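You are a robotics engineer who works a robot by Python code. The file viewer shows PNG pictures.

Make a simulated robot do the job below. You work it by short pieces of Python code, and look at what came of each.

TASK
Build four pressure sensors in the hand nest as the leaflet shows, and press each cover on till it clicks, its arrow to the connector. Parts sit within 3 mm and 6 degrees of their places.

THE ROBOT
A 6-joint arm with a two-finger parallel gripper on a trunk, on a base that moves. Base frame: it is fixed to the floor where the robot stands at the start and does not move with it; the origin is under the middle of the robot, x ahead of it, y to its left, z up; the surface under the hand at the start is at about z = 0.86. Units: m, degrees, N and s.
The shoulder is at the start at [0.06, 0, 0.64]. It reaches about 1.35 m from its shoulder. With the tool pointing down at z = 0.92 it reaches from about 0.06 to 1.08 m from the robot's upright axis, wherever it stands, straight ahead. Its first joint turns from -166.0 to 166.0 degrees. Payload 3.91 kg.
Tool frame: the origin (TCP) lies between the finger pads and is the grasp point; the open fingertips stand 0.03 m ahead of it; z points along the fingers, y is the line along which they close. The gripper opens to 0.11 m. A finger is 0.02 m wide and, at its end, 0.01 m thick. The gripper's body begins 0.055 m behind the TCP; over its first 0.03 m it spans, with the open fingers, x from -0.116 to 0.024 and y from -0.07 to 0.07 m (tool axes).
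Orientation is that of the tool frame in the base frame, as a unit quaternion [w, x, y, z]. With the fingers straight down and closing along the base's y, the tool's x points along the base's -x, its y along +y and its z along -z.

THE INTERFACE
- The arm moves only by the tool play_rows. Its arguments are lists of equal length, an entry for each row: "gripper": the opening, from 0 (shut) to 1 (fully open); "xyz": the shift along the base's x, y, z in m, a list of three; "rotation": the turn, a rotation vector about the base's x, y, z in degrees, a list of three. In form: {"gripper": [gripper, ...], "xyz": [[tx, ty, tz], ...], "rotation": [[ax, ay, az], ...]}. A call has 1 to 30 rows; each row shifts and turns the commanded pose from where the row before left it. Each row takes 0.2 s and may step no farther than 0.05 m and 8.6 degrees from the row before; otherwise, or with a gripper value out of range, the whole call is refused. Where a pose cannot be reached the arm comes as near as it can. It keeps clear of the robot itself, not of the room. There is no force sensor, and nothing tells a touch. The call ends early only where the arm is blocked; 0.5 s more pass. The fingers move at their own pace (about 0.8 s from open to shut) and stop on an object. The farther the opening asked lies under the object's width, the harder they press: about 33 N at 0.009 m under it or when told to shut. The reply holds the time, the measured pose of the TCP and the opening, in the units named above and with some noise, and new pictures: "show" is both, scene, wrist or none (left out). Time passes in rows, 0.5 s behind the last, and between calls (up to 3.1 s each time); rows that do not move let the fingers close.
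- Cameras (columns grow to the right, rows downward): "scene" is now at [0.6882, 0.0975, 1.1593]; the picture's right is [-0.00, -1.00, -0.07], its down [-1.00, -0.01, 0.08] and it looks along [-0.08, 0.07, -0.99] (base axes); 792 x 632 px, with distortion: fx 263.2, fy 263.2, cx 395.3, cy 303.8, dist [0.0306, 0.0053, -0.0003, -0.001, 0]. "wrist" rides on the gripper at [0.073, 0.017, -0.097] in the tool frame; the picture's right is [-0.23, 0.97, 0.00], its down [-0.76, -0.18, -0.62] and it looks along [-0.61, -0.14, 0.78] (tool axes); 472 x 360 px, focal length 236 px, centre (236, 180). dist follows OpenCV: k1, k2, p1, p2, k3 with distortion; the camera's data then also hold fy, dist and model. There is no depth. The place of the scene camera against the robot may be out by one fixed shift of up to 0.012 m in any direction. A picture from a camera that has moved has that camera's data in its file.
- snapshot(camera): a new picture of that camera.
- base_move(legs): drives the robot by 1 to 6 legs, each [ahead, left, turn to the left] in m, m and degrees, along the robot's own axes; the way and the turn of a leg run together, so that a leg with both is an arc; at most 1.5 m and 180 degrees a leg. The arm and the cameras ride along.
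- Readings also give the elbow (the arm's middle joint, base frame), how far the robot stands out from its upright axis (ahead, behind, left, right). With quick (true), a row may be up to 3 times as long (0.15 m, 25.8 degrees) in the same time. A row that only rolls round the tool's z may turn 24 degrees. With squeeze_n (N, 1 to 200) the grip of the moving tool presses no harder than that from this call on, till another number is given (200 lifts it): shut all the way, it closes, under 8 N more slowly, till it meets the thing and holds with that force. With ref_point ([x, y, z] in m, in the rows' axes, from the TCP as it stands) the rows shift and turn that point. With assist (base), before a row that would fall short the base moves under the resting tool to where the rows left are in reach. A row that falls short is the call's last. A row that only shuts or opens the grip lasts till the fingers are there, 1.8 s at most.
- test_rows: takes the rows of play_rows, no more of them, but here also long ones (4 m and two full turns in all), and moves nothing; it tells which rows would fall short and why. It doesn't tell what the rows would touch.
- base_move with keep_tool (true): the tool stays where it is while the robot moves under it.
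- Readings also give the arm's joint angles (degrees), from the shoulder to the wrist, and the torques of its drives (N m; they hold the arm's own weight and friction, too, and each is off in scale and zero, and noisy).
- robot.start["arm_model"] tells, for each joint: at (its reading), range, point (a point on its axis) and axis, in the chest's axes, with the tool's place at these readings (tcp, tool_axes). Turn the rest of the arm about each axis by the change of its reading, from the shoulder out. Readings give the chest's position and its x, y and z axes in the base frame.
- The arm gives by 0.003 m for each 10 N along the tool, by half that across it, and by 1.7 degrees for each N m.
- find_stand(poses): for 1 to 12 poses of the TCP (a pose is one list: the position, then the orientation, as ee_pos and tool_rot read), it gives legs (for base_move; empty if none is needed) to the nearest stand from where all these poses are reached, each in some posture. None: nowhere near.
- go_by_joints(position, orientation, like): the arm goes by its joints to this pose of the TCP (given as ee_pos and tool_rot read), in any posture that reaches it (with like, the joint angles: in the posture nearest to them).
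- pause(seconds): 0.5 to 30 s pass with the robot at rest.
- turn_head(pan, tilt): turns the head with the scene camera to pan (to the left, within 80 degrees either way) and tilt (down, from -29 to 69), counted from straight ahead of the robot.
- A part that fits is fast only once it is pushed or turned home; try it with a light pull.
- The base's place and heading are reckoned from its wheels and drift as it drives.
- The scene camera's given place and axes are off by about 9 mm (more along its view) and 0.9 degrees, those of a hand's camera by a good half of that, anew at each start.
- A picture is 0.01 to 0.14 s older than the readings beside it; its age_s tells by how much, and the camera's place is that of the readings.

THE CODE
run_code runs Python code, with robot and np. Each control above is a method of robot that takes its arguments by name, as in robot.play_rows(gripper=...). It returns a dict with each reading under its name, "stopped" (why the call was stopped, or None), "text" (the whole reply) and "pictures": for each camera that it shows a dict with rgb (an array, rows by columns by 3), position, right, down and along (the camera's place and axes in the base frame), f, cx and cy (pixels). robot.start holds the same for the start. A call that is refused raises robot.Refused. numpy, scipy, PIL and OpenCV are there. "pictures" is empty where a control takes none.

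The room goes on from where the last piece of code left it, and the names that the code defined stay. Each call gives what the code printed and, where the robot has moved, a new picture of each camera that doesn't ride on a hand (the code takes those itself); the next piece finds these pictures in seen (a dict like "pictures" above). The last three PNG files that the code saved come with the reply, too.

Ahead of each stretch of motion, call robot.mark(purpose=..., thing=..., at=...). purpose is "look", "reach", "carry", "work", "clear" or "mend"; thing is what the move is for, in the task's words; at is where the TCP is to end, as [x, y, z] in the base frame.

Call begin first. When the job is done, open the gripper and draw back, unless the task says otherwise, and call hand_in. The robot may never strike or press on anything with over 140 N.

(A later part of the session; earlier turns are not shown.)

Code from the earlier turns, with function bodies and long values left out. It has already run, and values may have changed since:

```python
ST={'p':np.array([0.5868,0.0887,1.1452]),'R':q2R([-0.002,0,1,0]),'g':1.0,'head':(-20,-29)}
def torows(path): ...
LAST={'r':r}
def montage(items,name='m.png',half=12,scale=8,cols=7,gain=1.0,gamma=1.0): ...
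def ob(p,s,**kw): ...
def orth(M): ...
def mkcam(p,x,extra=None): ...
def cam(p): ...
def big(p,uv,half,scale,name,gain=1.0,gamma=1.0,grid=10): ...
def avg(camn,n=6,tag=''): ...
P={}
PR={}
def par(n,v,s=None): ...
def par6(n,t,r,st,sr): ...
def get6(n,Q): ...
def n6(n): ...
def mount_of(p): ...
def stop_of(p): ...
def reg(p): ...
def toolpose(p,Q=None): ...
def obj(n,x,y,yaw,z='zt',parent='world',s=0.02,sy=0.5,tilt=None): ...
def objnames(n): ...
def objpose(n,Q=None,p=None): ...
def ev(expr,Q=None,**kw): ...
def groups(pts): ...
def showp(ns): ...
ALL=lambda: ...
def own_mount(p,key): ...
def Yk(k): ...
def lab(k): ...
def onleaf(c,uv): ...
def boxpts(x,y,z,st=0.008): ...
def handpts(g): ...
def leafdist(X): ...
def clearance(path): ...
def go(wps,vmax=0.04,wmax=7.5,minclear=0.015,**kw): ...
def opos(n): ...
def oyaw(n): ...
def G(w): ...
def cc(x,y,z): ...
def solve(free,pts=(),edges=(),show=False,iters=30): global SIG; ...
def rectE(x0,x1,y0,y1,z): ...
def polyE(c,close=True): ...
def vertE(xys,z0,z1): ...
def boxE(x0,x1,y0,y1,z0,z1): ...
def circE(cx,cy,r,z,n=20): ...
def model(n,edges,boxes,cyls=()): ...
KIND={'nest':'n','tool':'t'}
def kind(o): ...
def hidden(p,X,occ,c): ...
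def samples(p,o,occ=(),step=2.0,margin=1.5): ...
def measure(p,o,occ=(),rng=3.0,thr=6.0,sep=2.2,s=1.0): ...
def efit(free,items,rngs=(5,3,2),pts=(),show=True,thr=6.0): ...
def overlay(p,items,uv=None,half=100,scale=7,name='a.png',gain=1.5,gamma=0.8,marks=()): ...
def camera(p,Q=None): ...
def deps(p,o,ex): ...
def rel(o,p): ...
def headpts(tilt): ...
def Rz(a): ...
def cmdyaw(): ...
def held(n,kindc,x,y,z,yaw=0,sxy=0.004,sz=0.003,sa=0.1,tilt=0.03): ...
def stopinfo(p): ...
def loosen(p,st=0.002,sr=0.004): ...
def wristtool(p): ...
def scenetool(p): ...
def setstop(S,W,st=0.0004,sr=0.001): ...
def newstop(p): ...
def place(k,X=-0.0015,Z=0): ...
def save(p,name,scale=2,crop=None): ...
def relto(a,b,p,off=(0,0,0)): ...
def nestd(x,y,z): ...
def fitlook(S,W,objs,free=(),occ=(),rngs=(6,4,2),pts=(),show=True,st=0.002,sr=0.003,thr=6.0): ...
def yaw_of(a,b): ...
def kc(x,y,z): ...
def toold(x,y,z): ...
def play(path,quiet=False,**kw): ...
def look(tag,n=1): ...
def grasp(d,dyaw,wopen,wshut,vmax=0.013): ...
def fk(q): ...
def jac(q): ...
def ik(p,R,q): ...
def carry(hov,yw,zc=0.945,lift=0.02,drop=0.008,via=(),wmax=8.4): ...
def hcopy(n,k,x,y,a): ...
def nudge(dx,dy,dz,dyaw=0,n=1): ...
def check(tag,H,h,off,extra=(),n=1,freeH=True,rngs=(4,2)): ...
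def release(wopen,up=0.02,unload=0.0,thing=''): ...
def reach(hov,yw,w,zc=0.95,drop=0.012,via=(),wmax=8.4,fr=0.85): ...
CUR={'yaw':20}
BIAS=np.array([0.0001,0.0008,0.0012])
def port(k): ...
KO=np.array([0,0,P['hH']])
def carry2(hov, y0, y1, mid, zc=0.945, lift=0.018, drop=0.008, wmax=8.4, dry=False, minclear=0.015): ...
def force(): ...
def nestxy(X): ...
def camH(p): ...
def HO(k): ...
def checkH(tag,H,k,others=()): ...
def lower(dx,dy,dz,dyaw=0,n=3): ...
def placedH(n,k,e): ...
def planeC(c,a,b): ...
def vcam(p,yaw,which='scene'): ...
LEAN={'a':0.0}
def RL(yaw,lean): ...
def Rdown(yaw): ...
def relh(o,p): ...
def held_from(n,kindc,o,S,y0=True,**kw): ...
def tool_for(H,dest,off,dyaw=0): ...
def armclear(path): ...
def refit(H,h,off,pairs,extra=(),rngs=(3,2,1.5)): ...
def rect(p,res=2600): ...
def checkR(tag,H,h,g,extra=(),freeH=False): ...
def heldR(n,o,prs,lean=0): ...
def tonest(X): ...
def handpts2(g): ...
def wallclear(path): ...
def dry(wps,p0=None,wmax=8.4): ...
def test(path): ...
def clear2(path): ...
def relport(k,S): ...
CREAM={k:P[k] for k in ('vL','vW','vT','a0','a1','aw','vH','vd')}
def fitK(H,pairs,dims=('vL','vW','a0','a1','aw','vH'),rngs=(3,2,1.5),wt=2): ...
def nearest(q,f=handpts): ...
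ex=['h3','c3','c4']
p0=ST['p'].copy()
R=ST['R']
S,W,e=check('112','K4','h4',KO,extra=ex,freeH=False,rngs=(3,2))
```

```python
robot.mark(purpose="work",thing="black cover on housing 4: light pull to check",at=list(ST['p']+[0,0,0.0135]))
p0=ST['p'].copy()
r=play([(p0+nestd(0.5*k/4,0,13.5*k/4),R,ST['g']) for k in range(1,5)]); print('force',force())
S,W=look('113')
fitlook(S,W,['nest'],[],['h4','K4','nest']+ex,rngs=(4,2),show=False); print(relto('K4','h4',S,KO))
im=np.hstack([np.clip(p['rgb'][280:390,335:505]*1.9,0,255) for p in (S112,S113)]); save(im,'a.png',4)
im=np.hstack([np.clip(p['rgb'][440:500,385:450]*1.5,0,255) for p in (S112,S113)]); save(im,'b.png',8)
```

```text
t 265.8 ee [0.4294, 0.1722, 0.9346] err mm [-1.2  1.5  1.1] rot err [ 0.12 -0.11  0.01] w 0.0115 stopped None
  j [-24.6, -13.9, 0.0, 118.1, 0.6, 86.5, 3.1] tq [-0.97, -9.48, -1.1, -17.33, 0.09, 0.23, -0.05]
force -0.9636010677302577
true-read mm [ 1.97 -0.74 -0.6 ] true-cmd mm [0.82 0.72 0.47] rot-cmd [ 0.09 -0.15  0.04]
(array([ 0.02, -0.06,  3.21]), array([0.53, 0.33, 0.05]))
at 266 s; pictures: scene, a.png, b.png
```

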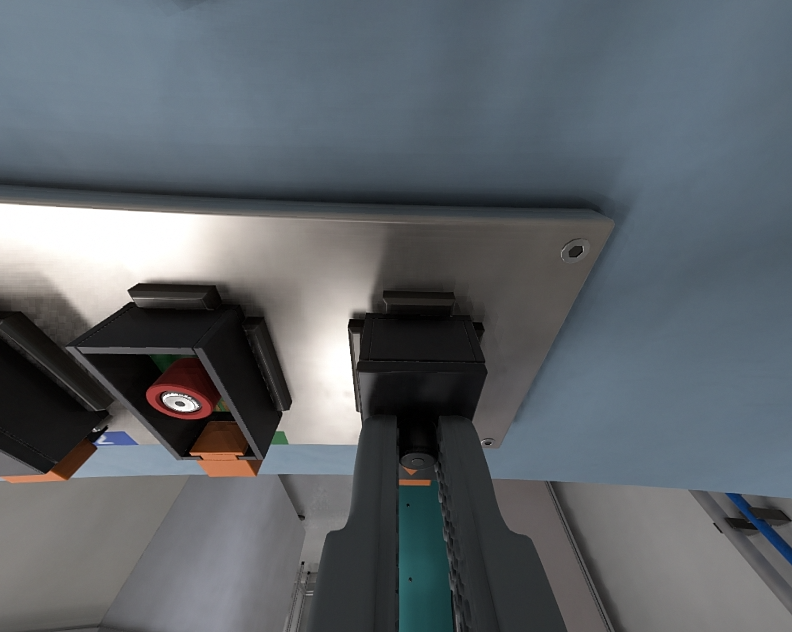

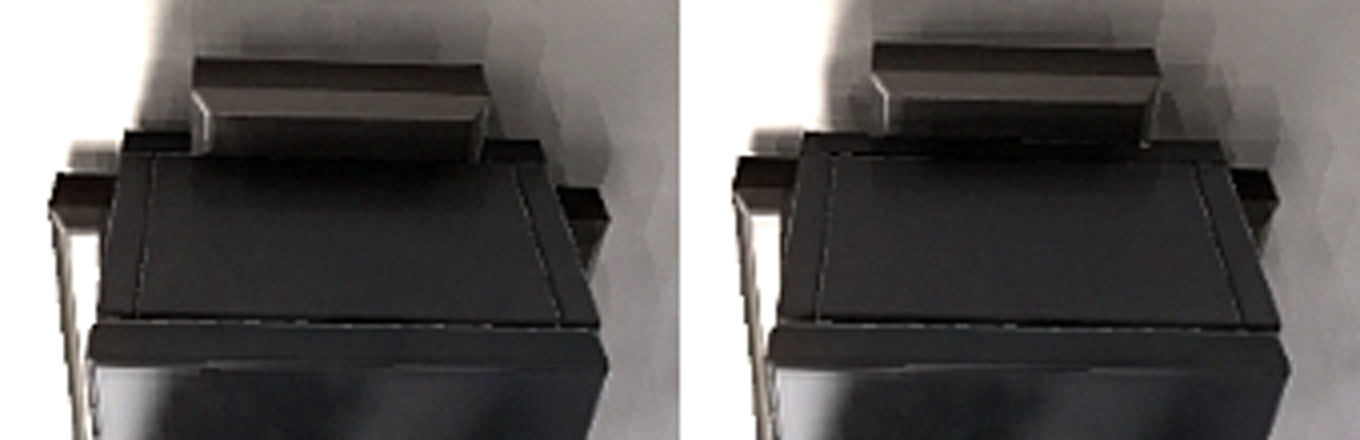

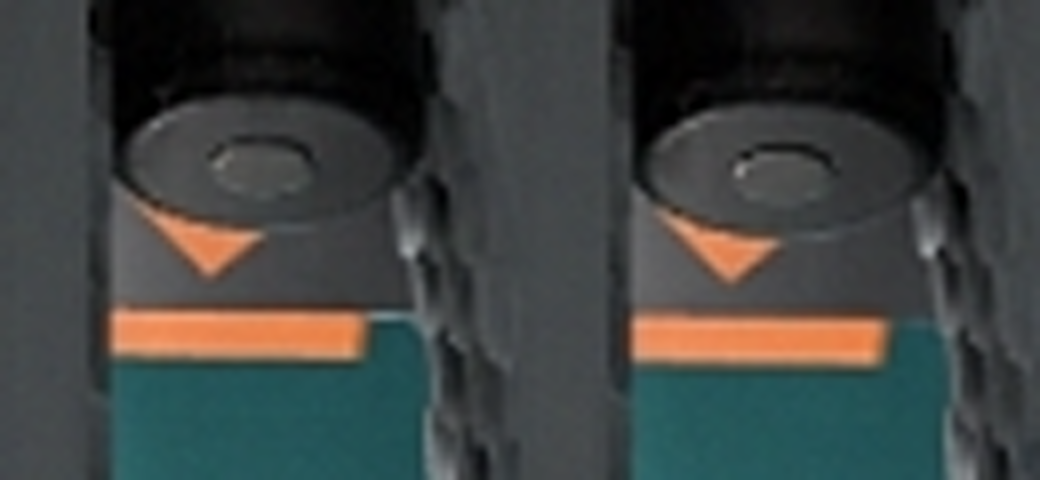

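```python
robot.mark(purpose="work",thing="sensor 4: set back into the nest",at=list(ST['p']-[0,0,0.0025]))
r=lower(0,0,-4.2,0,n=2)
S,W,e=check('114','K4','h4',KO,extra=ex,freeH=False,rngs=(3,2)); print(force())
assert e[0][2]<1.4
KIND['k4']='k'; obj('k4',0,0,0,z=(KO[2]+0.0007,0.001),parent='h4',s=0.001,sy=0.02)
BLACK={k:P[k] for k in CREAM}; P.update(CREAM)
efit(objnames('kA'),[(S82,'kA',['kA']),(S90,'kA',['kA'])],rngs=(5,3,2)); print(opos('kA'),oyaw('kA'))
yw=oyaw('kA'); g=G(0.024)
hov=port('kA')+[0,0,0.054]-BIAS
p0=ST['p']+[0,0,0.0008+0.02]; y0=cmdyaw()
wps=[(p0+[0.0,-0.012,0.003],RL(y0,10),G(0.02)),([0.47,0.03,0.95],RL(24,4),g),([0.57,-0.11,0.938],RL(27,0),g),(hov+[-0.014,0.012,0.006],RL(yw,0),g),(hov,RL(yw,0),g,0.012)]
path=dry(wps,p0); assert clearance(path)>0.02
release(0.02,up=0.02,unload=0.0008,thing='black cover on sensor 4')
robot.mark(purpose="reach",thing="cream cover for place 3",at=[hov[0],hov[1],port('kA')[2]+0.0335])
r=go(wps,wmax=8.4); CUR['yaw']=yw; LEAN['a']=0
S,W=look('115')
fitlook(S,W,['kA'],['kA'],['kA'],rngs=(8,5,3,2))
print(relh('kA',S),relport('kA',S))
overlay(S,['kA'],half=120,scale=4,name='a.png'); overlay(W,['kA'],half=80,scale=6,name='b.png')
```

```text
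t 266.6 ee [0.4296, 0.1713, 0.9326] err mm [-1.   0.6  3.3] rot err [ 0.04 -0.37 -0.11] w 0.0115 stopped None
  j [-24.6, -13.9, 0.0, 118.3, 0.6, 86.2, 3.1] tq [-0.59, -6.4, -1.34, -16.07, 0.2, 0.24, -0.12]
true-read mm [ 1.68  0.13 -1.31] true-cmd mm [0.73 0.69 1.97] rot-cmd [ 0.18 -0.24  0.05]
K4.x=-4.20; K4.y=0.14; K4.a=-0.76; K4.z=-37.16; K4.rx=0.64; K4.ry=-10.50; h4.x=-1.31±0.08; h4.y=-120.25±0.09; h4.a=0.46±0.13
REL (array([0.05, 0.09, 0.48]), array([0.58, 0.21, 0.04]))
3.534919886749753
   S82 kA edges 654 rms 1.10 med 0.84
   S90 kA edges 155 rms 1.09 med 0.98
[ 0.64700927 -0.19436706  0.86426362] 28.93030898476797
14 rows; leaflet [45, 61, 78, 94, 100, 101, 102, 103, 103, 98, 92, 87, 83, 81]
arm 0.215 wall 0.228
rows 14 leaflet clearance 0.045
t 271.4 ee [0.6506, -0.1929, 0.9187] err mm [-1.1 -0.4  1.6] rot err [0.   0.   0.03] w 0.0237 stopped None
  j [18.2, 3.1, 0.0, 102.5, 0.2, 74.2, -47.1] tq [-0.32, -26.68, -0.44, -17.04, 0.13, -0.23, -0.01]
   S115 kA edges 261 rms 0.45 med 0.34
   W115 kA edges 129 rms 0.26 med 0.20
true-read mm [0.78 0.31 0.11] true-cmd mm [-0.34 -0.09  1.74] rot-cmd [ 0.23 -0.28  0.02]
(array([ -3.63,  -0.  , -54.54]), np.float64(0.52)) [ 1.870e+00  5.000e-02 -5.454e+01]
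at 271 s; pictures: scene, a.png, b.png
```

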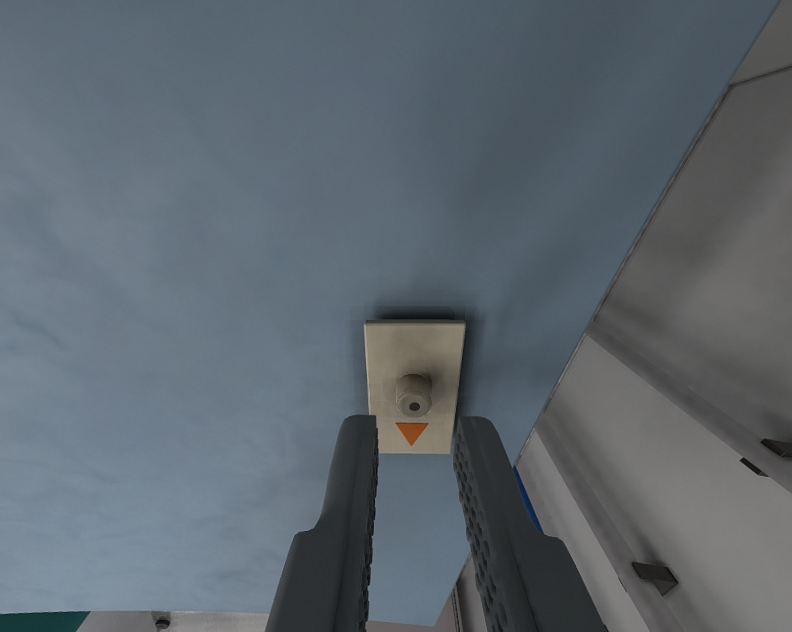

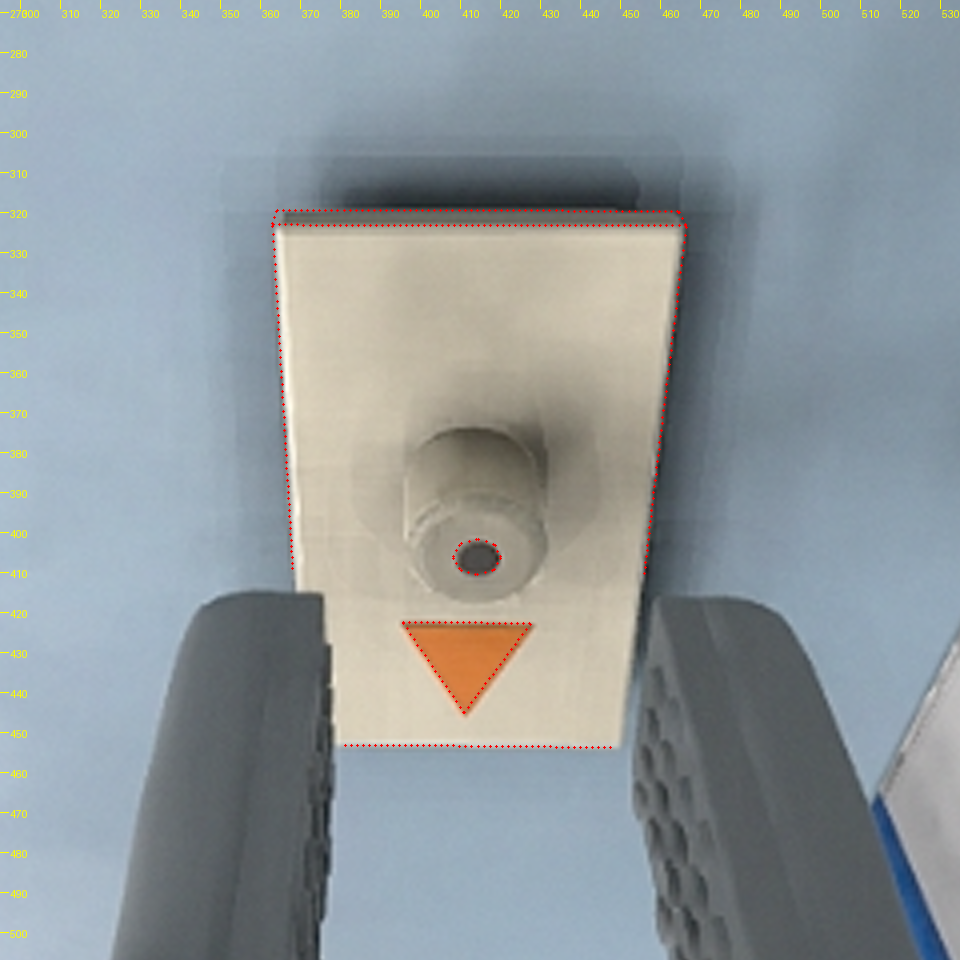

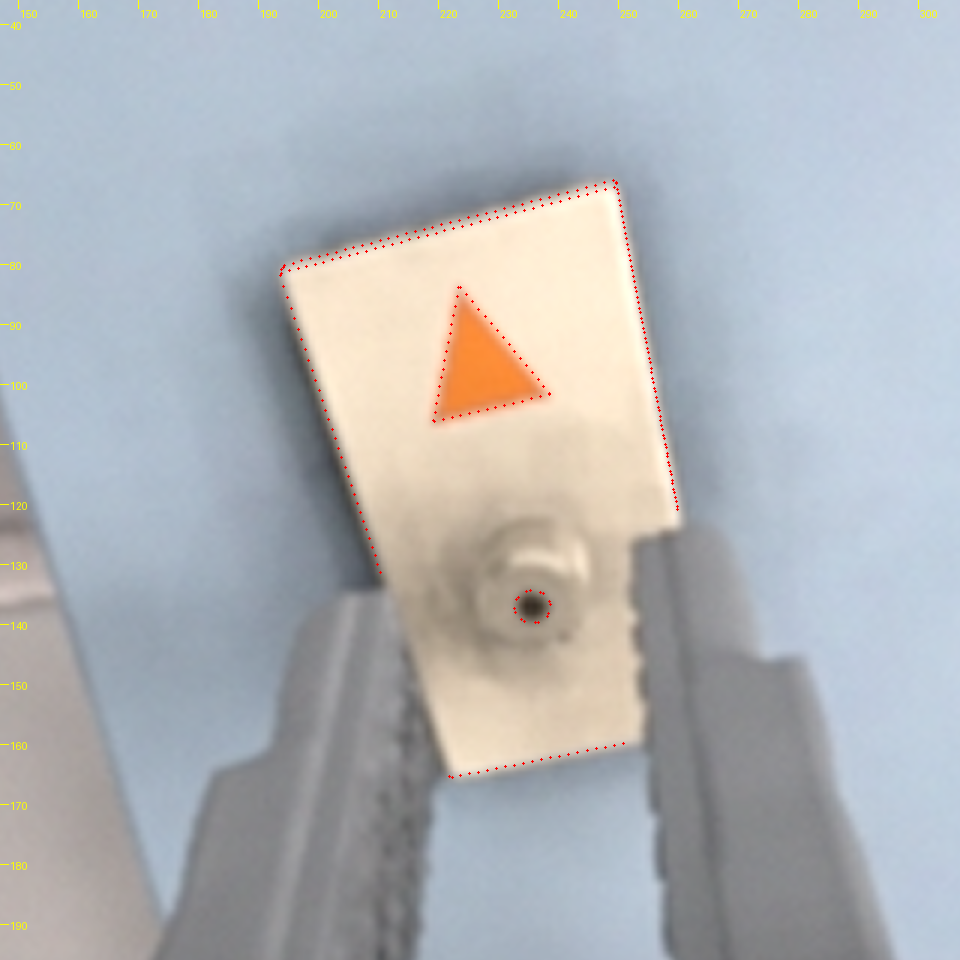

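```python
d=relport('kA',S)
r=grasp((d[0]*0.7,d[1]*0.5,d[2]+33.9),0.4,0.021,0.0)
assert 0.010<r['width']<0.0135
S,W=look('116')
held_from('K3','k','kA',S)
fitlook(S,W,['K3'],['K3'],['K3'],rngs=(6,4,2)); showp(objnames('K3'))
PR['vL']=(CREAM['vL'],0.0004); PR['vW']=(CREAM['vW'],0.0004)
fitK('K3',[(S,W)],dims=('vL','vW')); print(relport('K3',S))
overlay(S,['K3'],half=110,scale=4,name='c.png')
pos,yaw=tool_for('K3','h3',KO); print(pos,yaw)
hov=pos+[0,0,0.009]-BIAS-[0.0002,0.0004,0]; y0=cmdyaw(); p0=ST['p']; g=ST['g']
wps=[(p0+[0,0,0.016],ST['R'],g,0.02),(p0+[-0.02,0.02,0.038],Rdown(y0),g),([0.48,0.03,0.958],Rdown(24),g),([0.425,0.15,0.961],Rdown(yaw+1),g),([hov[0]+0.005,hov[1]-0.018,0.957],Rdown(yaw),g),(hov+[0,0,0.008],Rdown(yaw),g,0.02),(hov,Rdown(yaw),g,0.008)]
path=dry(wps)
robot.mark(purpose="carry",thing="cream cover onto housing 3",at=list(pos))
r=go(wps,wmax=8.4,minclear=0.02); CUR['yaw']=yaw
ex=['h2','k2','c2','h4','k4','c4','c3']
for k,v,s in (('h3.x',-0.0016,0.0004),('h3.y',-0.0402,0.0003),('h3.a',np.radians(0.1),0.005)): PR[k]=(v,s)
S,W,e=check('117','K3','h3',KO,extra=ex,freeH=False,rngs=(5,3,2))
overlay(S,['K3',('h3',['K3','c3'])],uv=np.array([415,380]),half=110,scale=5,name='a.png',gain=1.6); overlay(W,['K3',('h3',['K3','c3'])],uv=np.array([230,115]),half=70,scale=7,name='b.png',gain=1.1)
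```

```text
t 273.6 ee [0.6524, -0.1925, 0.898] err mm [-0.5 -0.6  1.6] rot err [0.22 0.06 0.1 ] w 0.0114 stopped None
  j [18.0, 3.7, 0.0, 104.0, 0.1, 72.2, -47.4] tq [-1.72, -28.08, -1.02, -16.24, 0.29, -0.14, -0.03]
   S116 K3 edges 216 rms 0.66 med 0.49
   W116 K3 edges 136 rms 0.32 med 0.24
true-read mm [ 0.46  0.64 -0.23] true-cmd mm [ 0.01 -0.01  1.34] rot-cmd [0.16 0.14 0.06]
K3.x=-6.46±0.12; K3.y=0.03±0.05; K3.a=-0.08±0.13; K3.z=-33.62±0.10; K3.rx=0.34±0.33; K3.ry=0.48±0.11
   S116 K3 edges 215 rms 0.63 med 0.42
   W116 K3 edges 112 rms 0.26 med 0.17
   W116 K3 edges 112 rms 0.26 med 0.17
K3.x=-6.25±0.11; K3.y=0.06±0.04; K3.a=-0.11±0.11; K3.z=-33.46±0.09; K3.rx=0.28±0.31; K3.ry=0.43±0.17; vL=66.54±0.21; vW=35.95±0.10
[ -0.78   0.17 -33.5 ]
[0.3987024  0.24453933 0.9285483 ] 20.404048030394808
17 rows; leaflet [75, 89, 93, 95, 96, 97, 98, 99, 99, 92, 85, 77, 73, 69, 63, 59, 57]
arm 0.219 wall 0.227
rows 17 leaflet clearance 0.057
t 278.2 ee [0.3991, 0.2437, 0.9383] err mm [0.7 0.4 2. ] rot err [ 0.13 -0.09 -0.01] w 0.0114 stopped None
  j [-35.8, -17.0, 0.0, 119.8, 0.0, 77.0, 15.4] tq [-0.6, -6.43, -0.97, -16.78, 0.22, -0.2, -0.05]
true-read mm [-0.46 -0.14 -0.61] true-cmd mm [0.24 0.22 1.34] rot-cmd [ 0.1  -0.05  0.02]
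K3.x=-6.25; K3.y=0.06; K3.a=-0.11; K3.z=-33.46; K3.rx=0.28; K3.ry=0.43; h3.x=-1.39±0.07; h3.y=-40.38±0.09; h3.a=0.47±0.14
REL (array([-0.84, -0.67,  9.13]), array([ 0.36,  0.35, -0.32]))
at 278 s; pictures: scene, c.png, a.png, b.png
```

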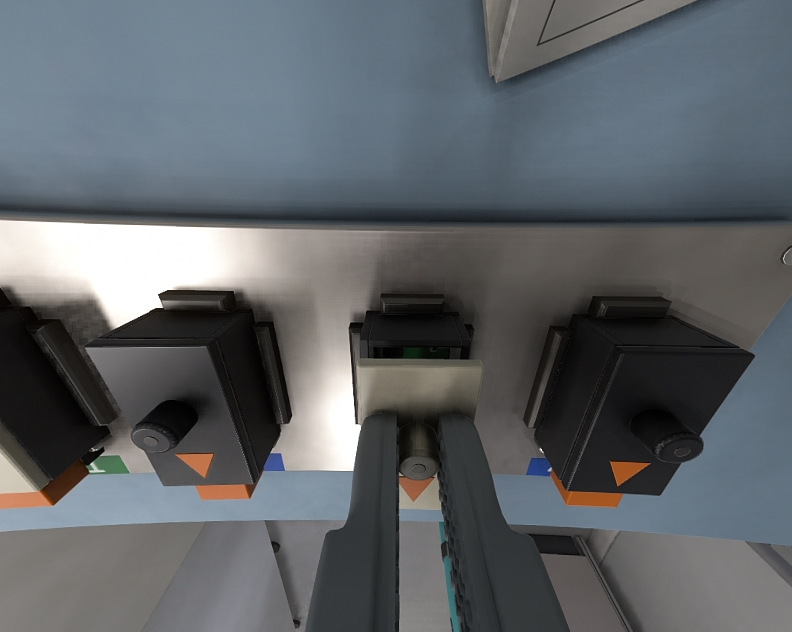

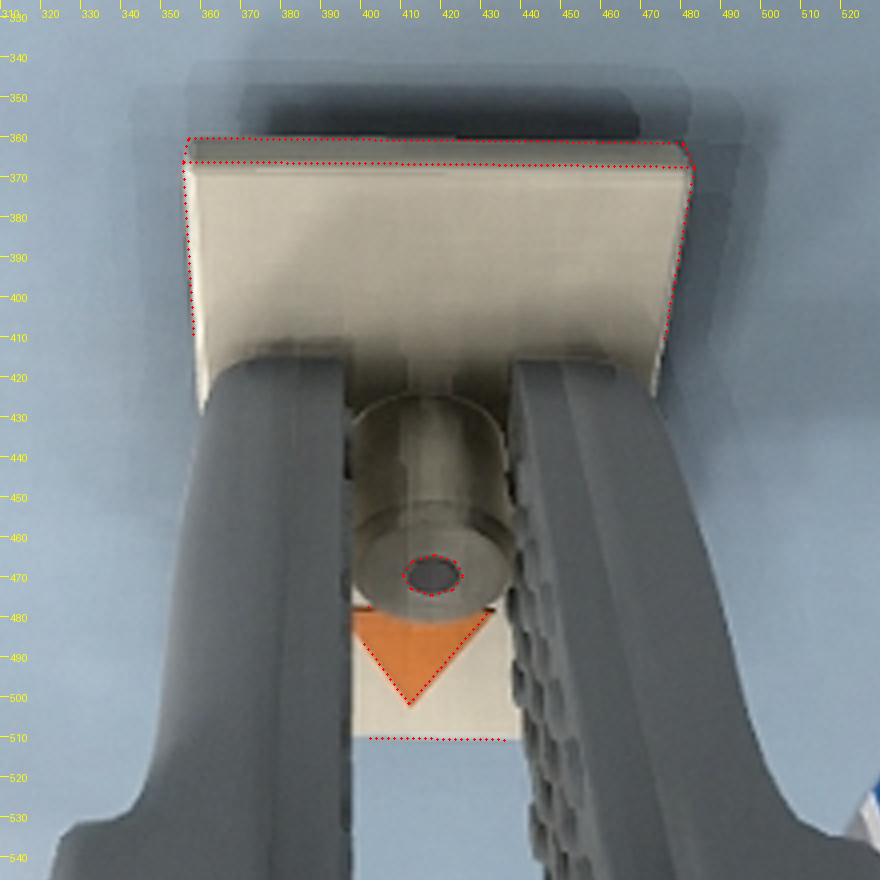

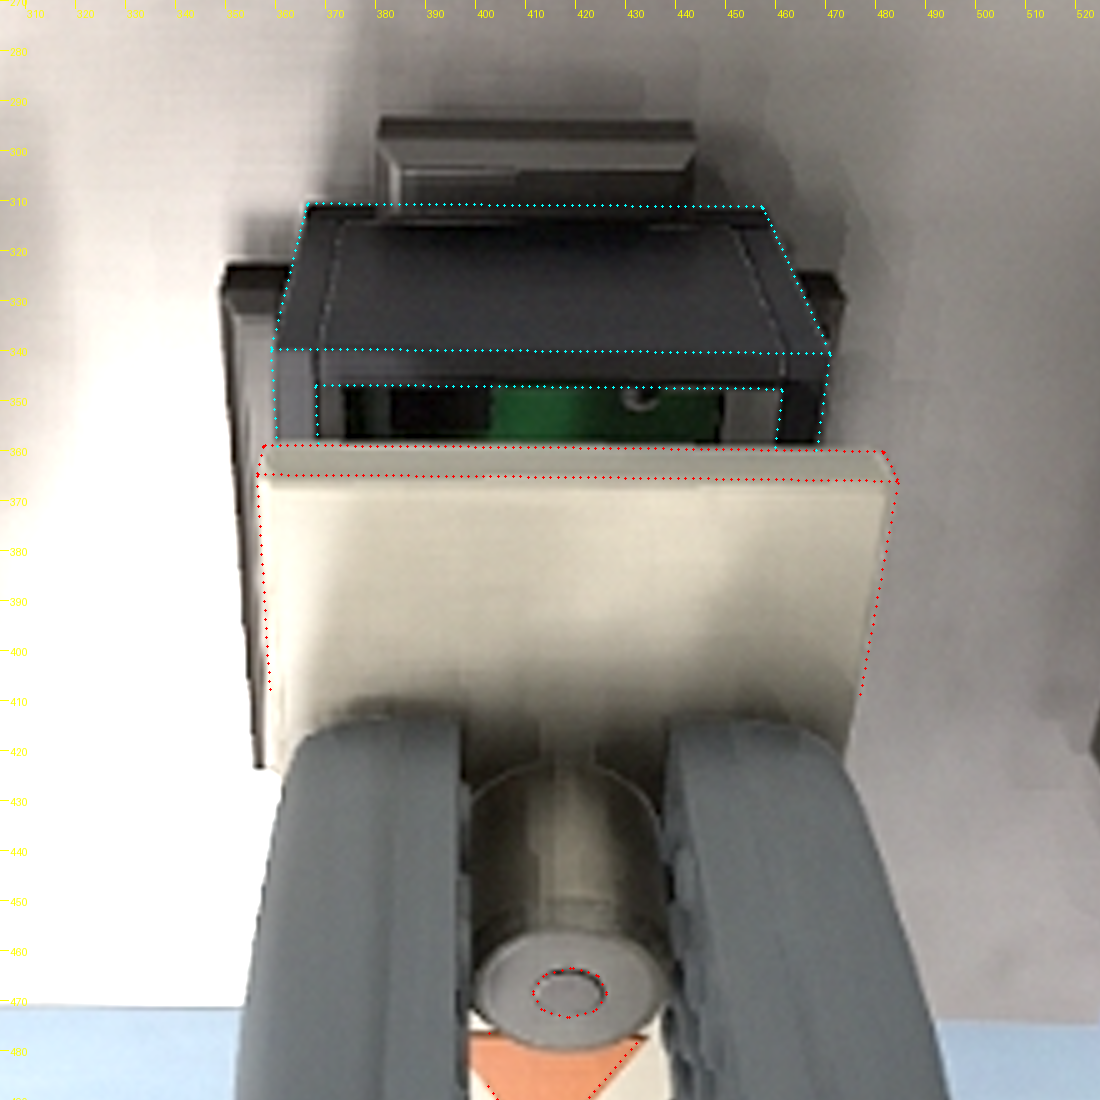

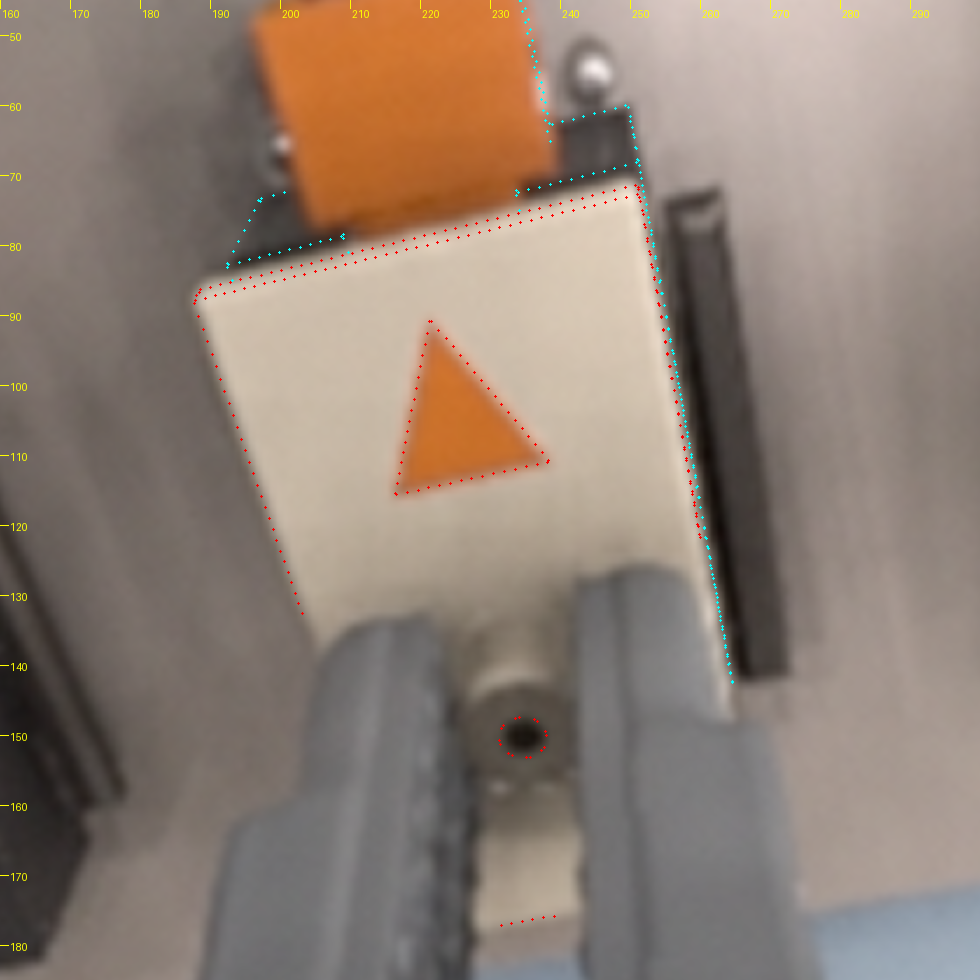

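```python
r=lower(0.8,0.55,-2.6,0.15,n=2)
S,W,e=check('118','K3','h3',KO,extra=ex,freeH=False,rngs=(3,2))
if abs(e[0][0])<0.45 and abs(e[0][1])<0.35:
    TQ0=np.array(LAST['r']['joint torques'])
    r=lower(-e[0][0]*0.5,-e[0][1]*0.5,-(e[0][2]-2.5),0,n=3)
    S,W,e=check('119','K3','h3',KO,extra=ex,freeH=False,rngs=(3,2)); print(force())
overlay(S,['K3',('h3',['K3','c3'])],uv=np.array([420,360]),half=80,scale=6,name='a.png',gain=1.6)
```

```text
t 278.9 ee [0.3994, 0.2455, 0.9342] err mm [0.4 1.4 0.5] rot err [ 0.02 -0.11 -0.16] w 0.0114 stopped None
  j [-35.9, -16.8, 0.0, 119.9, 0.0, 76.8, 15.5] tq [-1.28, -5.49, -0.73, -16.87, 0.14, -0.19, -0.05]
true-read mm [-0.05 -0.71  1.3 ] true-cmd mm [0.38 0.66 1.75] rot-cmd [ 0.05 -0.05 -0.12]
K3.x=-6.25; K3.y=0.06; K3.a=-0.11; K3.z=-33.46; K3.rx=0.28; K3.ry=0.43; h3.x=-1.37±0.06; h3.y=-40.26±0.10; h3.a=0.18±0.15
REL (array([0.23, 0.08, 6.94]), array([ 0.31,  0.36, -0.02]))
t 279.8 ee [0.3989, 0.2446, 0.9314] err mm [0.  0.5 2.1] rot err [ 0.02 -0.11 -0.16] w 0.0114 stopped None
  j [-36.0, -16.9, 0.0, 120.3, 0.0, 76.3, 15.5] tq [-0.52, -5.09, -0.44, -17.05, 0.19, -0.3, -0.03]
true-read mm [-0.67 -0.13 -0.12] true-cmd mm [-0.64  0.41  1.97] rot-cmd [ 0.02 -0.05 -0.09]
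K3.x=-6.25; K3.y=0.06; K3.a=-0.11; K3.z=-33.46; K3.rx=0.28; K3.ry=0.43; h3.x=-1.72±0.06; h3.y=-39.98±0.09; h3.a=0.04±0.14
REL (array([-0.6 , -0.14,  2.73]), array([0.28, 0.37, 0.15]))
0.14515206734146688
at 280 s; pictures: scene, a.png
```

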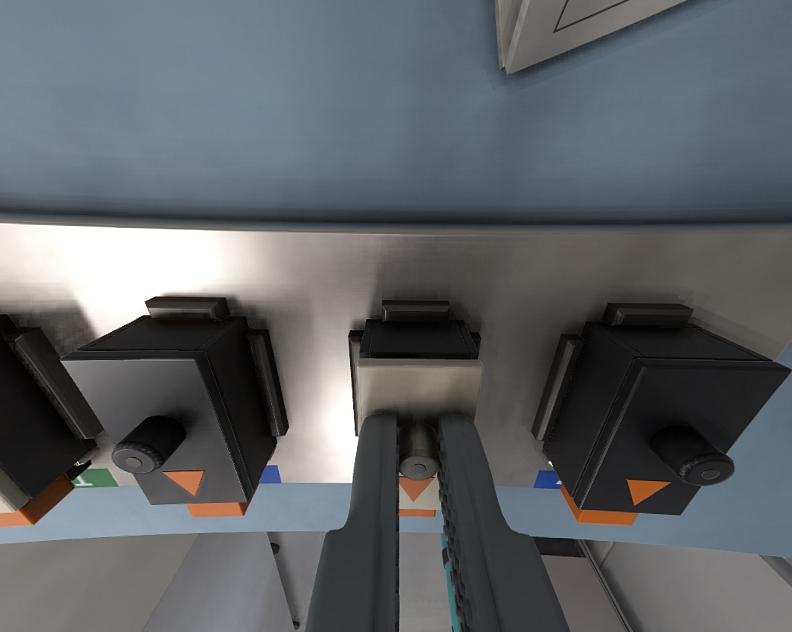

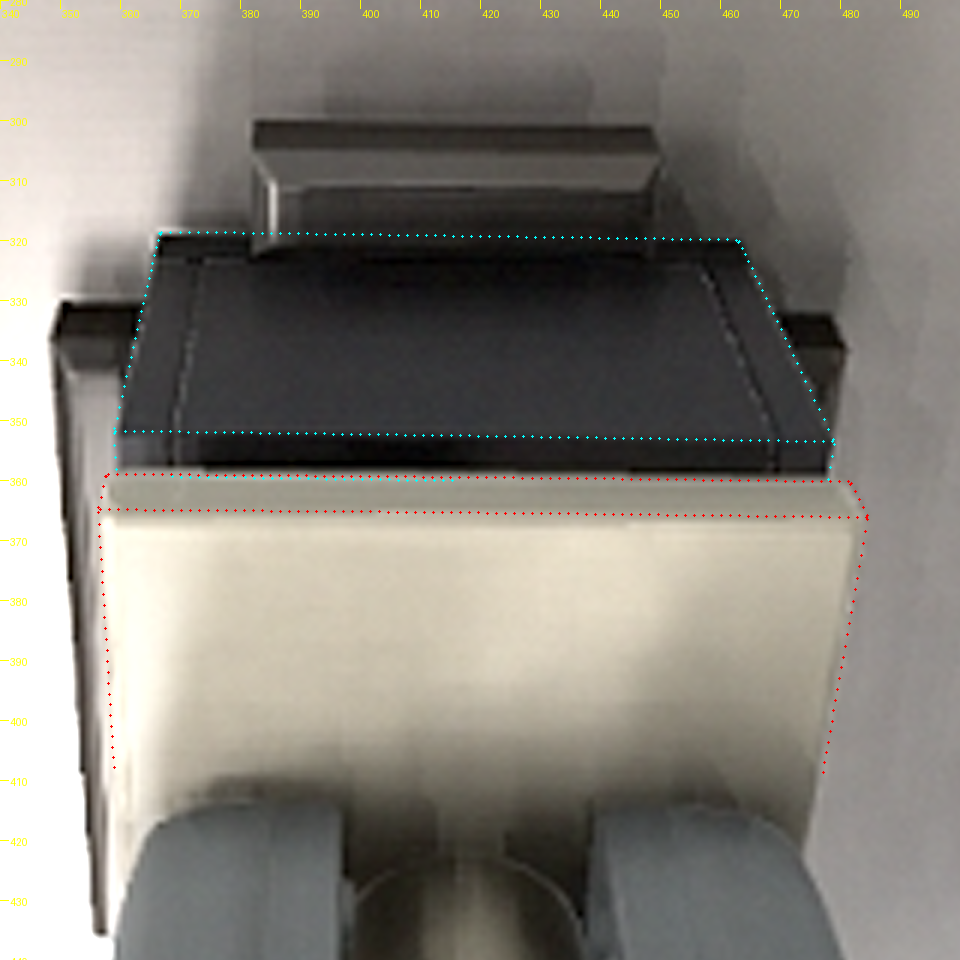

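```python
robot.mark(purpose="work",thing="cream cover on housing 3: press till it clicks",at=list(ST['p']-[0,0,0.002]))
r=lower(0.5,0.1,-12.4,0,n=5); print('force',force())
S,W,e=check('120','K3','h3',KO,extra=ex,freeH=False,rngs=(3,2))
overlay(S,['K3',('h3',['K3','c3'])],uv=np.array([420,360]),half=80,scale=6,name='a.png',gain=1.6); overlay(W,['K3',('h3',['K3','c3'])],uv=np.array([225,95]),half=50,scale=9,name='b.png',gain=1.1)
```

```text
t 281.1 ee [0.3991, 0.2448, 0.9303] err mm [-0.2  0.5 13.4] rot err [ 0.13 -0.09 -0.16] w 0.0114 stopped None
  j [-35.8, -16.6, 0.0, 120.4, 0.1, 76.0, 15.4] tq [-0.81, 7.22, -0.84, -5.75, -0.3, -0.84, 0.04]
force 24.1555060104841
true-read mm [ 0.04 -0.23 -0.92] true-cmd mm [-0.17  0.25 12.48] rot-cmd [ 0.17 -0.   -0.13]
K3.x=-6.25; K3.y=0.06; K3.a=-0.11; K3.z=-33.46; K3.rx=0.28; K3.ry=0.43; h3.x=-1.62±0.06; h3.y=-40.05±0.09; h3.a=0.08±0.14
REL (array([ 0.2 , -0.19,  0.83]), array([0.44, 0.37, 0.07]))
at 281 s; pictures: scene, a.png, b.png
```

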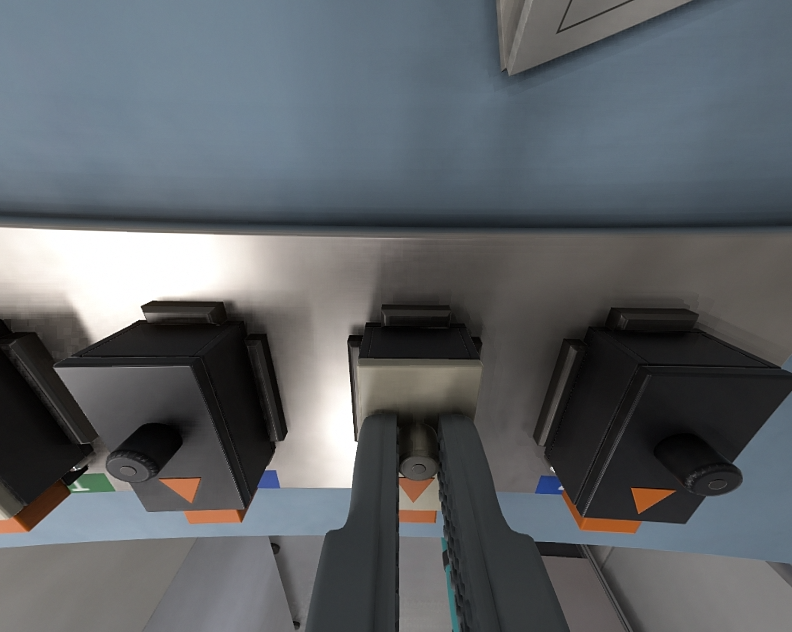

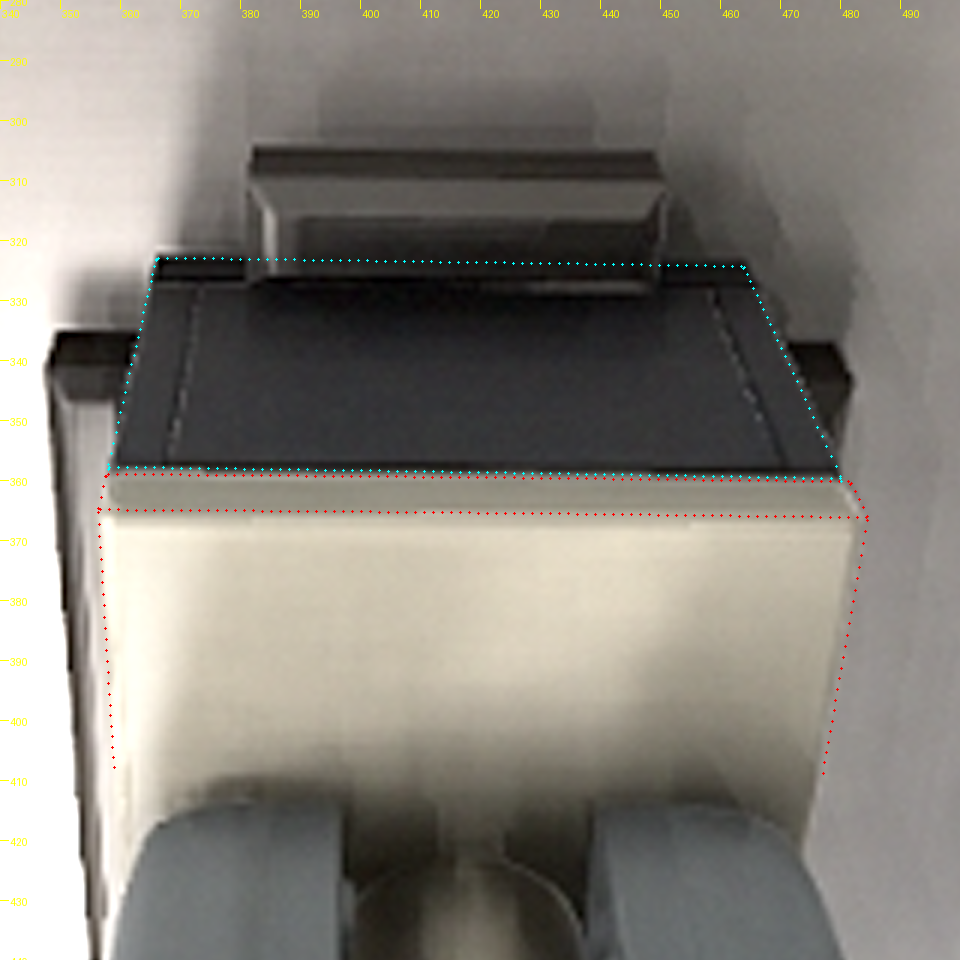

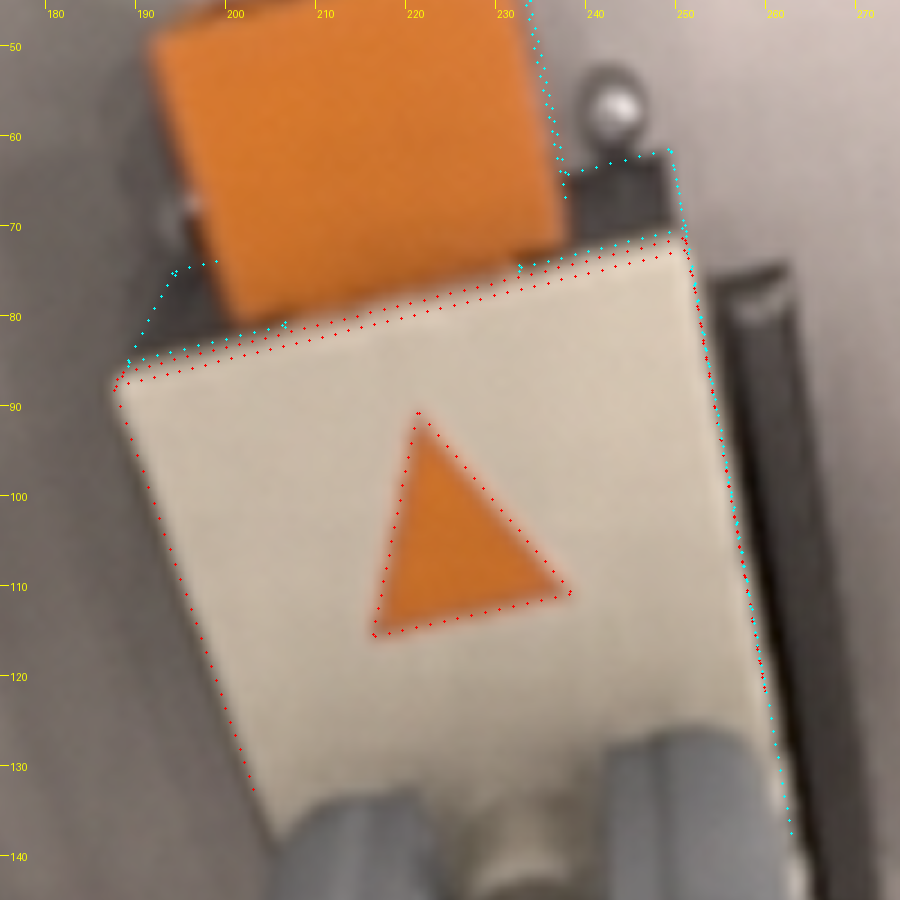

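```python
robot.mark(purpose="work",thing="cream cover of sensor 3 (light pull)",at=list(ST['p']+[0,0,0.014]))
r=lower(0,0,14,0,n=4)
S120=S if 'S120' not in globals() else S120
S,W=look('121')
fitlook(S,W,['nest'],[],['h3','K3','nest']+ex,rngs=(4,2),show=False)
print(relto('K3','h3',S,KO))
print(force())
from PIL import Image
a=S120['rgb'][290:390,335:505]; b=S['rgb'][290:390,335:505]
im=np.vstack([a,b]).astype(np.uint8)
Image.fromarray(im).resize((im.shape[1]*6,im.shape[0]*6),Image.BICUBIC).save('/tmp/pull3.png')
```

```text
t 282.3 ee [0.3988, 0.2456, 0.9318] err mm [-0.5  1.3  0.9] rot err [ 0.13 -0.09 -0.16] w 0.0114 stopped None
  j [-35.9, -16.8, 0.0, 120.2, 0.0, 76.4, 15.5] tq [-1.13, -6.66, -0.96, -17.54, 0.05, -0.26, 0.03]
true-read mm [ 0.26 -1.03  0.49] true-cmd mm [-0.24  0.25  1.38] rot-cmd [ 0.09 -0.06 -0.12]
(array([ 0.14, -0.22,  3.73]), array([0.35, 0.34, 0.08]))
-1.8139241924727214
at 282 s; pictures: scene, pull3.png
```

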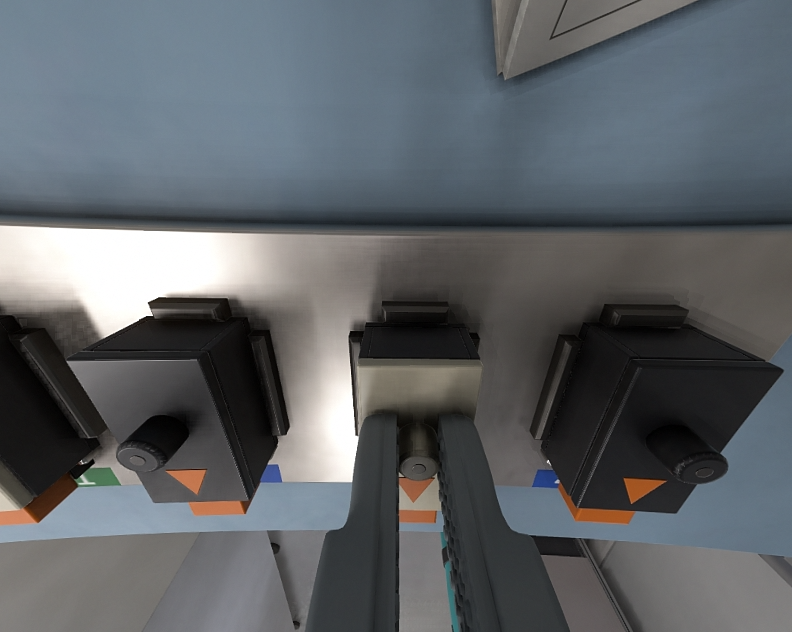

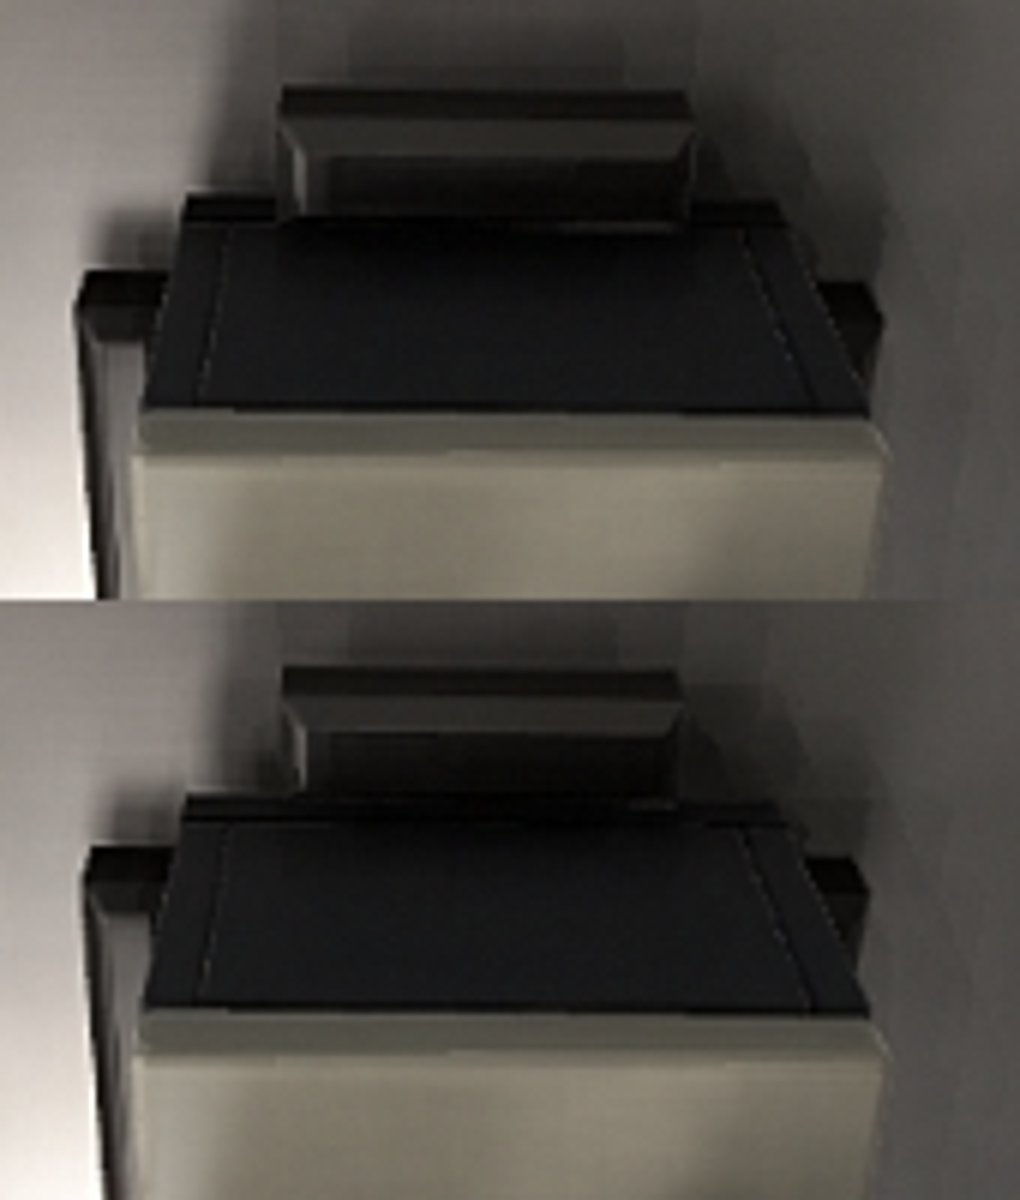

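```python
robot.mark(purpose="work",thing="sensor 3 (set back in the nest)",at=list(ST['p']+[0,0,-0.0044]))
r=lower(0,0,-4.4,0,n=2)
S,W,e=check('122','K3','h3',KO,extra=ex,freeH=False,rngs=(3,2))
print(force())
```

```text
t 282.9 ee [0.3995, 0.2449, 0.9302] err mm [0.2 0.6 3.7] rot err [ 0.02 -0.11 -0.16] w 0.0114 stopped None
  j [-35.9, -16.8, 0.0, 120.5, 0.0, 76.1, 15.5] tq [-0.91, -5.09, -0.27, -16.19, 0.1, -0.33, -0.06]
true-read mm [-0.41 -0.28 -0.61] true-cmd mm [-0.22  0.3   3.08] rot-cmd [ 0.07 -0.04 -0.12]
K3.x=-6.25; K3.y=0.06; K3.a=-0.11; K3.z=-33.46; K3.rx=0.28; K3.ry=0.43; h3.x=-1.79±0.06; h3.y=-40.05±0.09; h3.a=0.03±0.14
REL (array([ 0.34, -0.2 ,  1.03]), array([0.33, 0.37, 0.13]))
1.1440775890660562
at 283 s; pictures: scene
```

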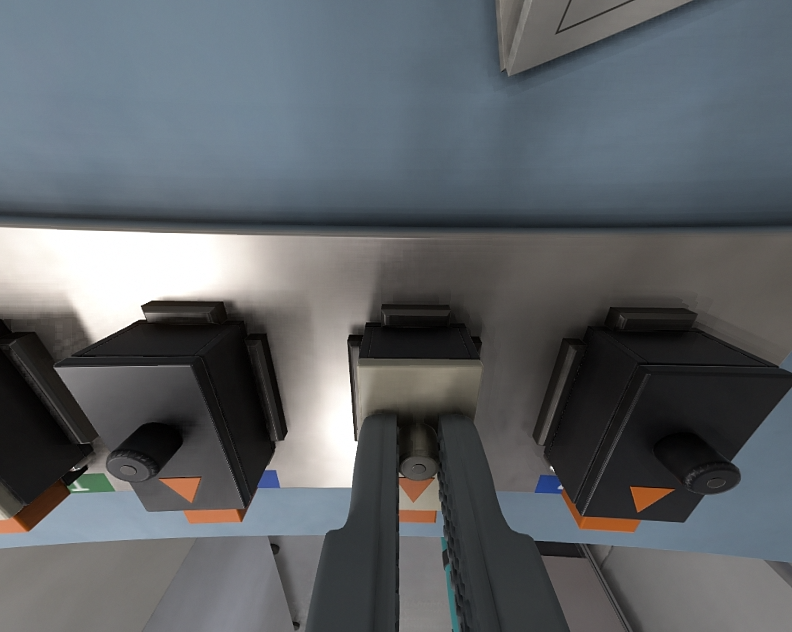

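```python
p0=ST['p']+[0,0,0.0005]; R0=ST['R']
pE=p0+nestd(-50,30,115)
wps=[(p0+[0,0,0.035],R0,G(0.022),0.02),(p0+nestd(-15,10,80),R0,0.6),(pE,R0,1.0)]
g0=ST['g']; ST['g']=G(0.02)
path=dry(wps,p0)
ST['g']=g0
for q in path: print(np.round(q[0],4),round(q[2],2))
print(ST)
```

```text
6 rows; leaflet [55, 63, 79, 104, 134, 150]
arm 0.218 wall 0.322
[0.3993 0.2443 0.9356] 0.19
[0.3993 0.2443 0.9528] 0.2
[0.3935 0.2457 0.9768] 0.33
[0.3804 0.2488 1.0082] 0.61
[0.3548 0.2531 1.0307] 0.87
[0.342  0.2553 1.042 ] 1.0
{'p': array([0.39930463, 0.24432031, 0.9265083 ]), 'R': Rotation.from_matrix(array([[-0.93634142, -0.3510908 ,  0.        ],
                            [-0.3510908 ,  0.93634142,  0.        ],
                            [-0.        ,  0.        , -1.        ]])), 'g': 0.0, 'head': (0, 25)}
at 283 s; pictures: none, as the robot has not moved
```

```python
robot.mark(purpose="clear",thing="sensor 3, finished",at=list(pE))
r=play([(p0,R0,G(0.02)),(p0,R0,G(0.02)),(p0+[0,0,0.003],R0,G(0.02))]+path)
S,W=look('123')
Image.fromarray(W['rgb'].astype(np.uint8)).resize((944,720),Image.BICUBIC).save('/tmp/final_w.png')
Image.fromarray(S['rgb'].astype(np.uint8)).resize((1584,1264),Image.BICUBIC).save('/tmp/final_s.png')
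```

```text
t 285.4 ee [0.3415, 0.2554, 1.0443] err mm [-0.5  0.1  2.3] rot err [-0.09 -0.13 -0.16] w 0.1102 stopped None
  j [-42.4, -20.9, 0.0, 111.6, -0.2, 89.1, 22.0] tq [-0.24, -1.4, -1.15, -17.69, 0.17, -0.12, -0.01]
at 285 s; pictures: scene, final_w.png, final_s.png
```

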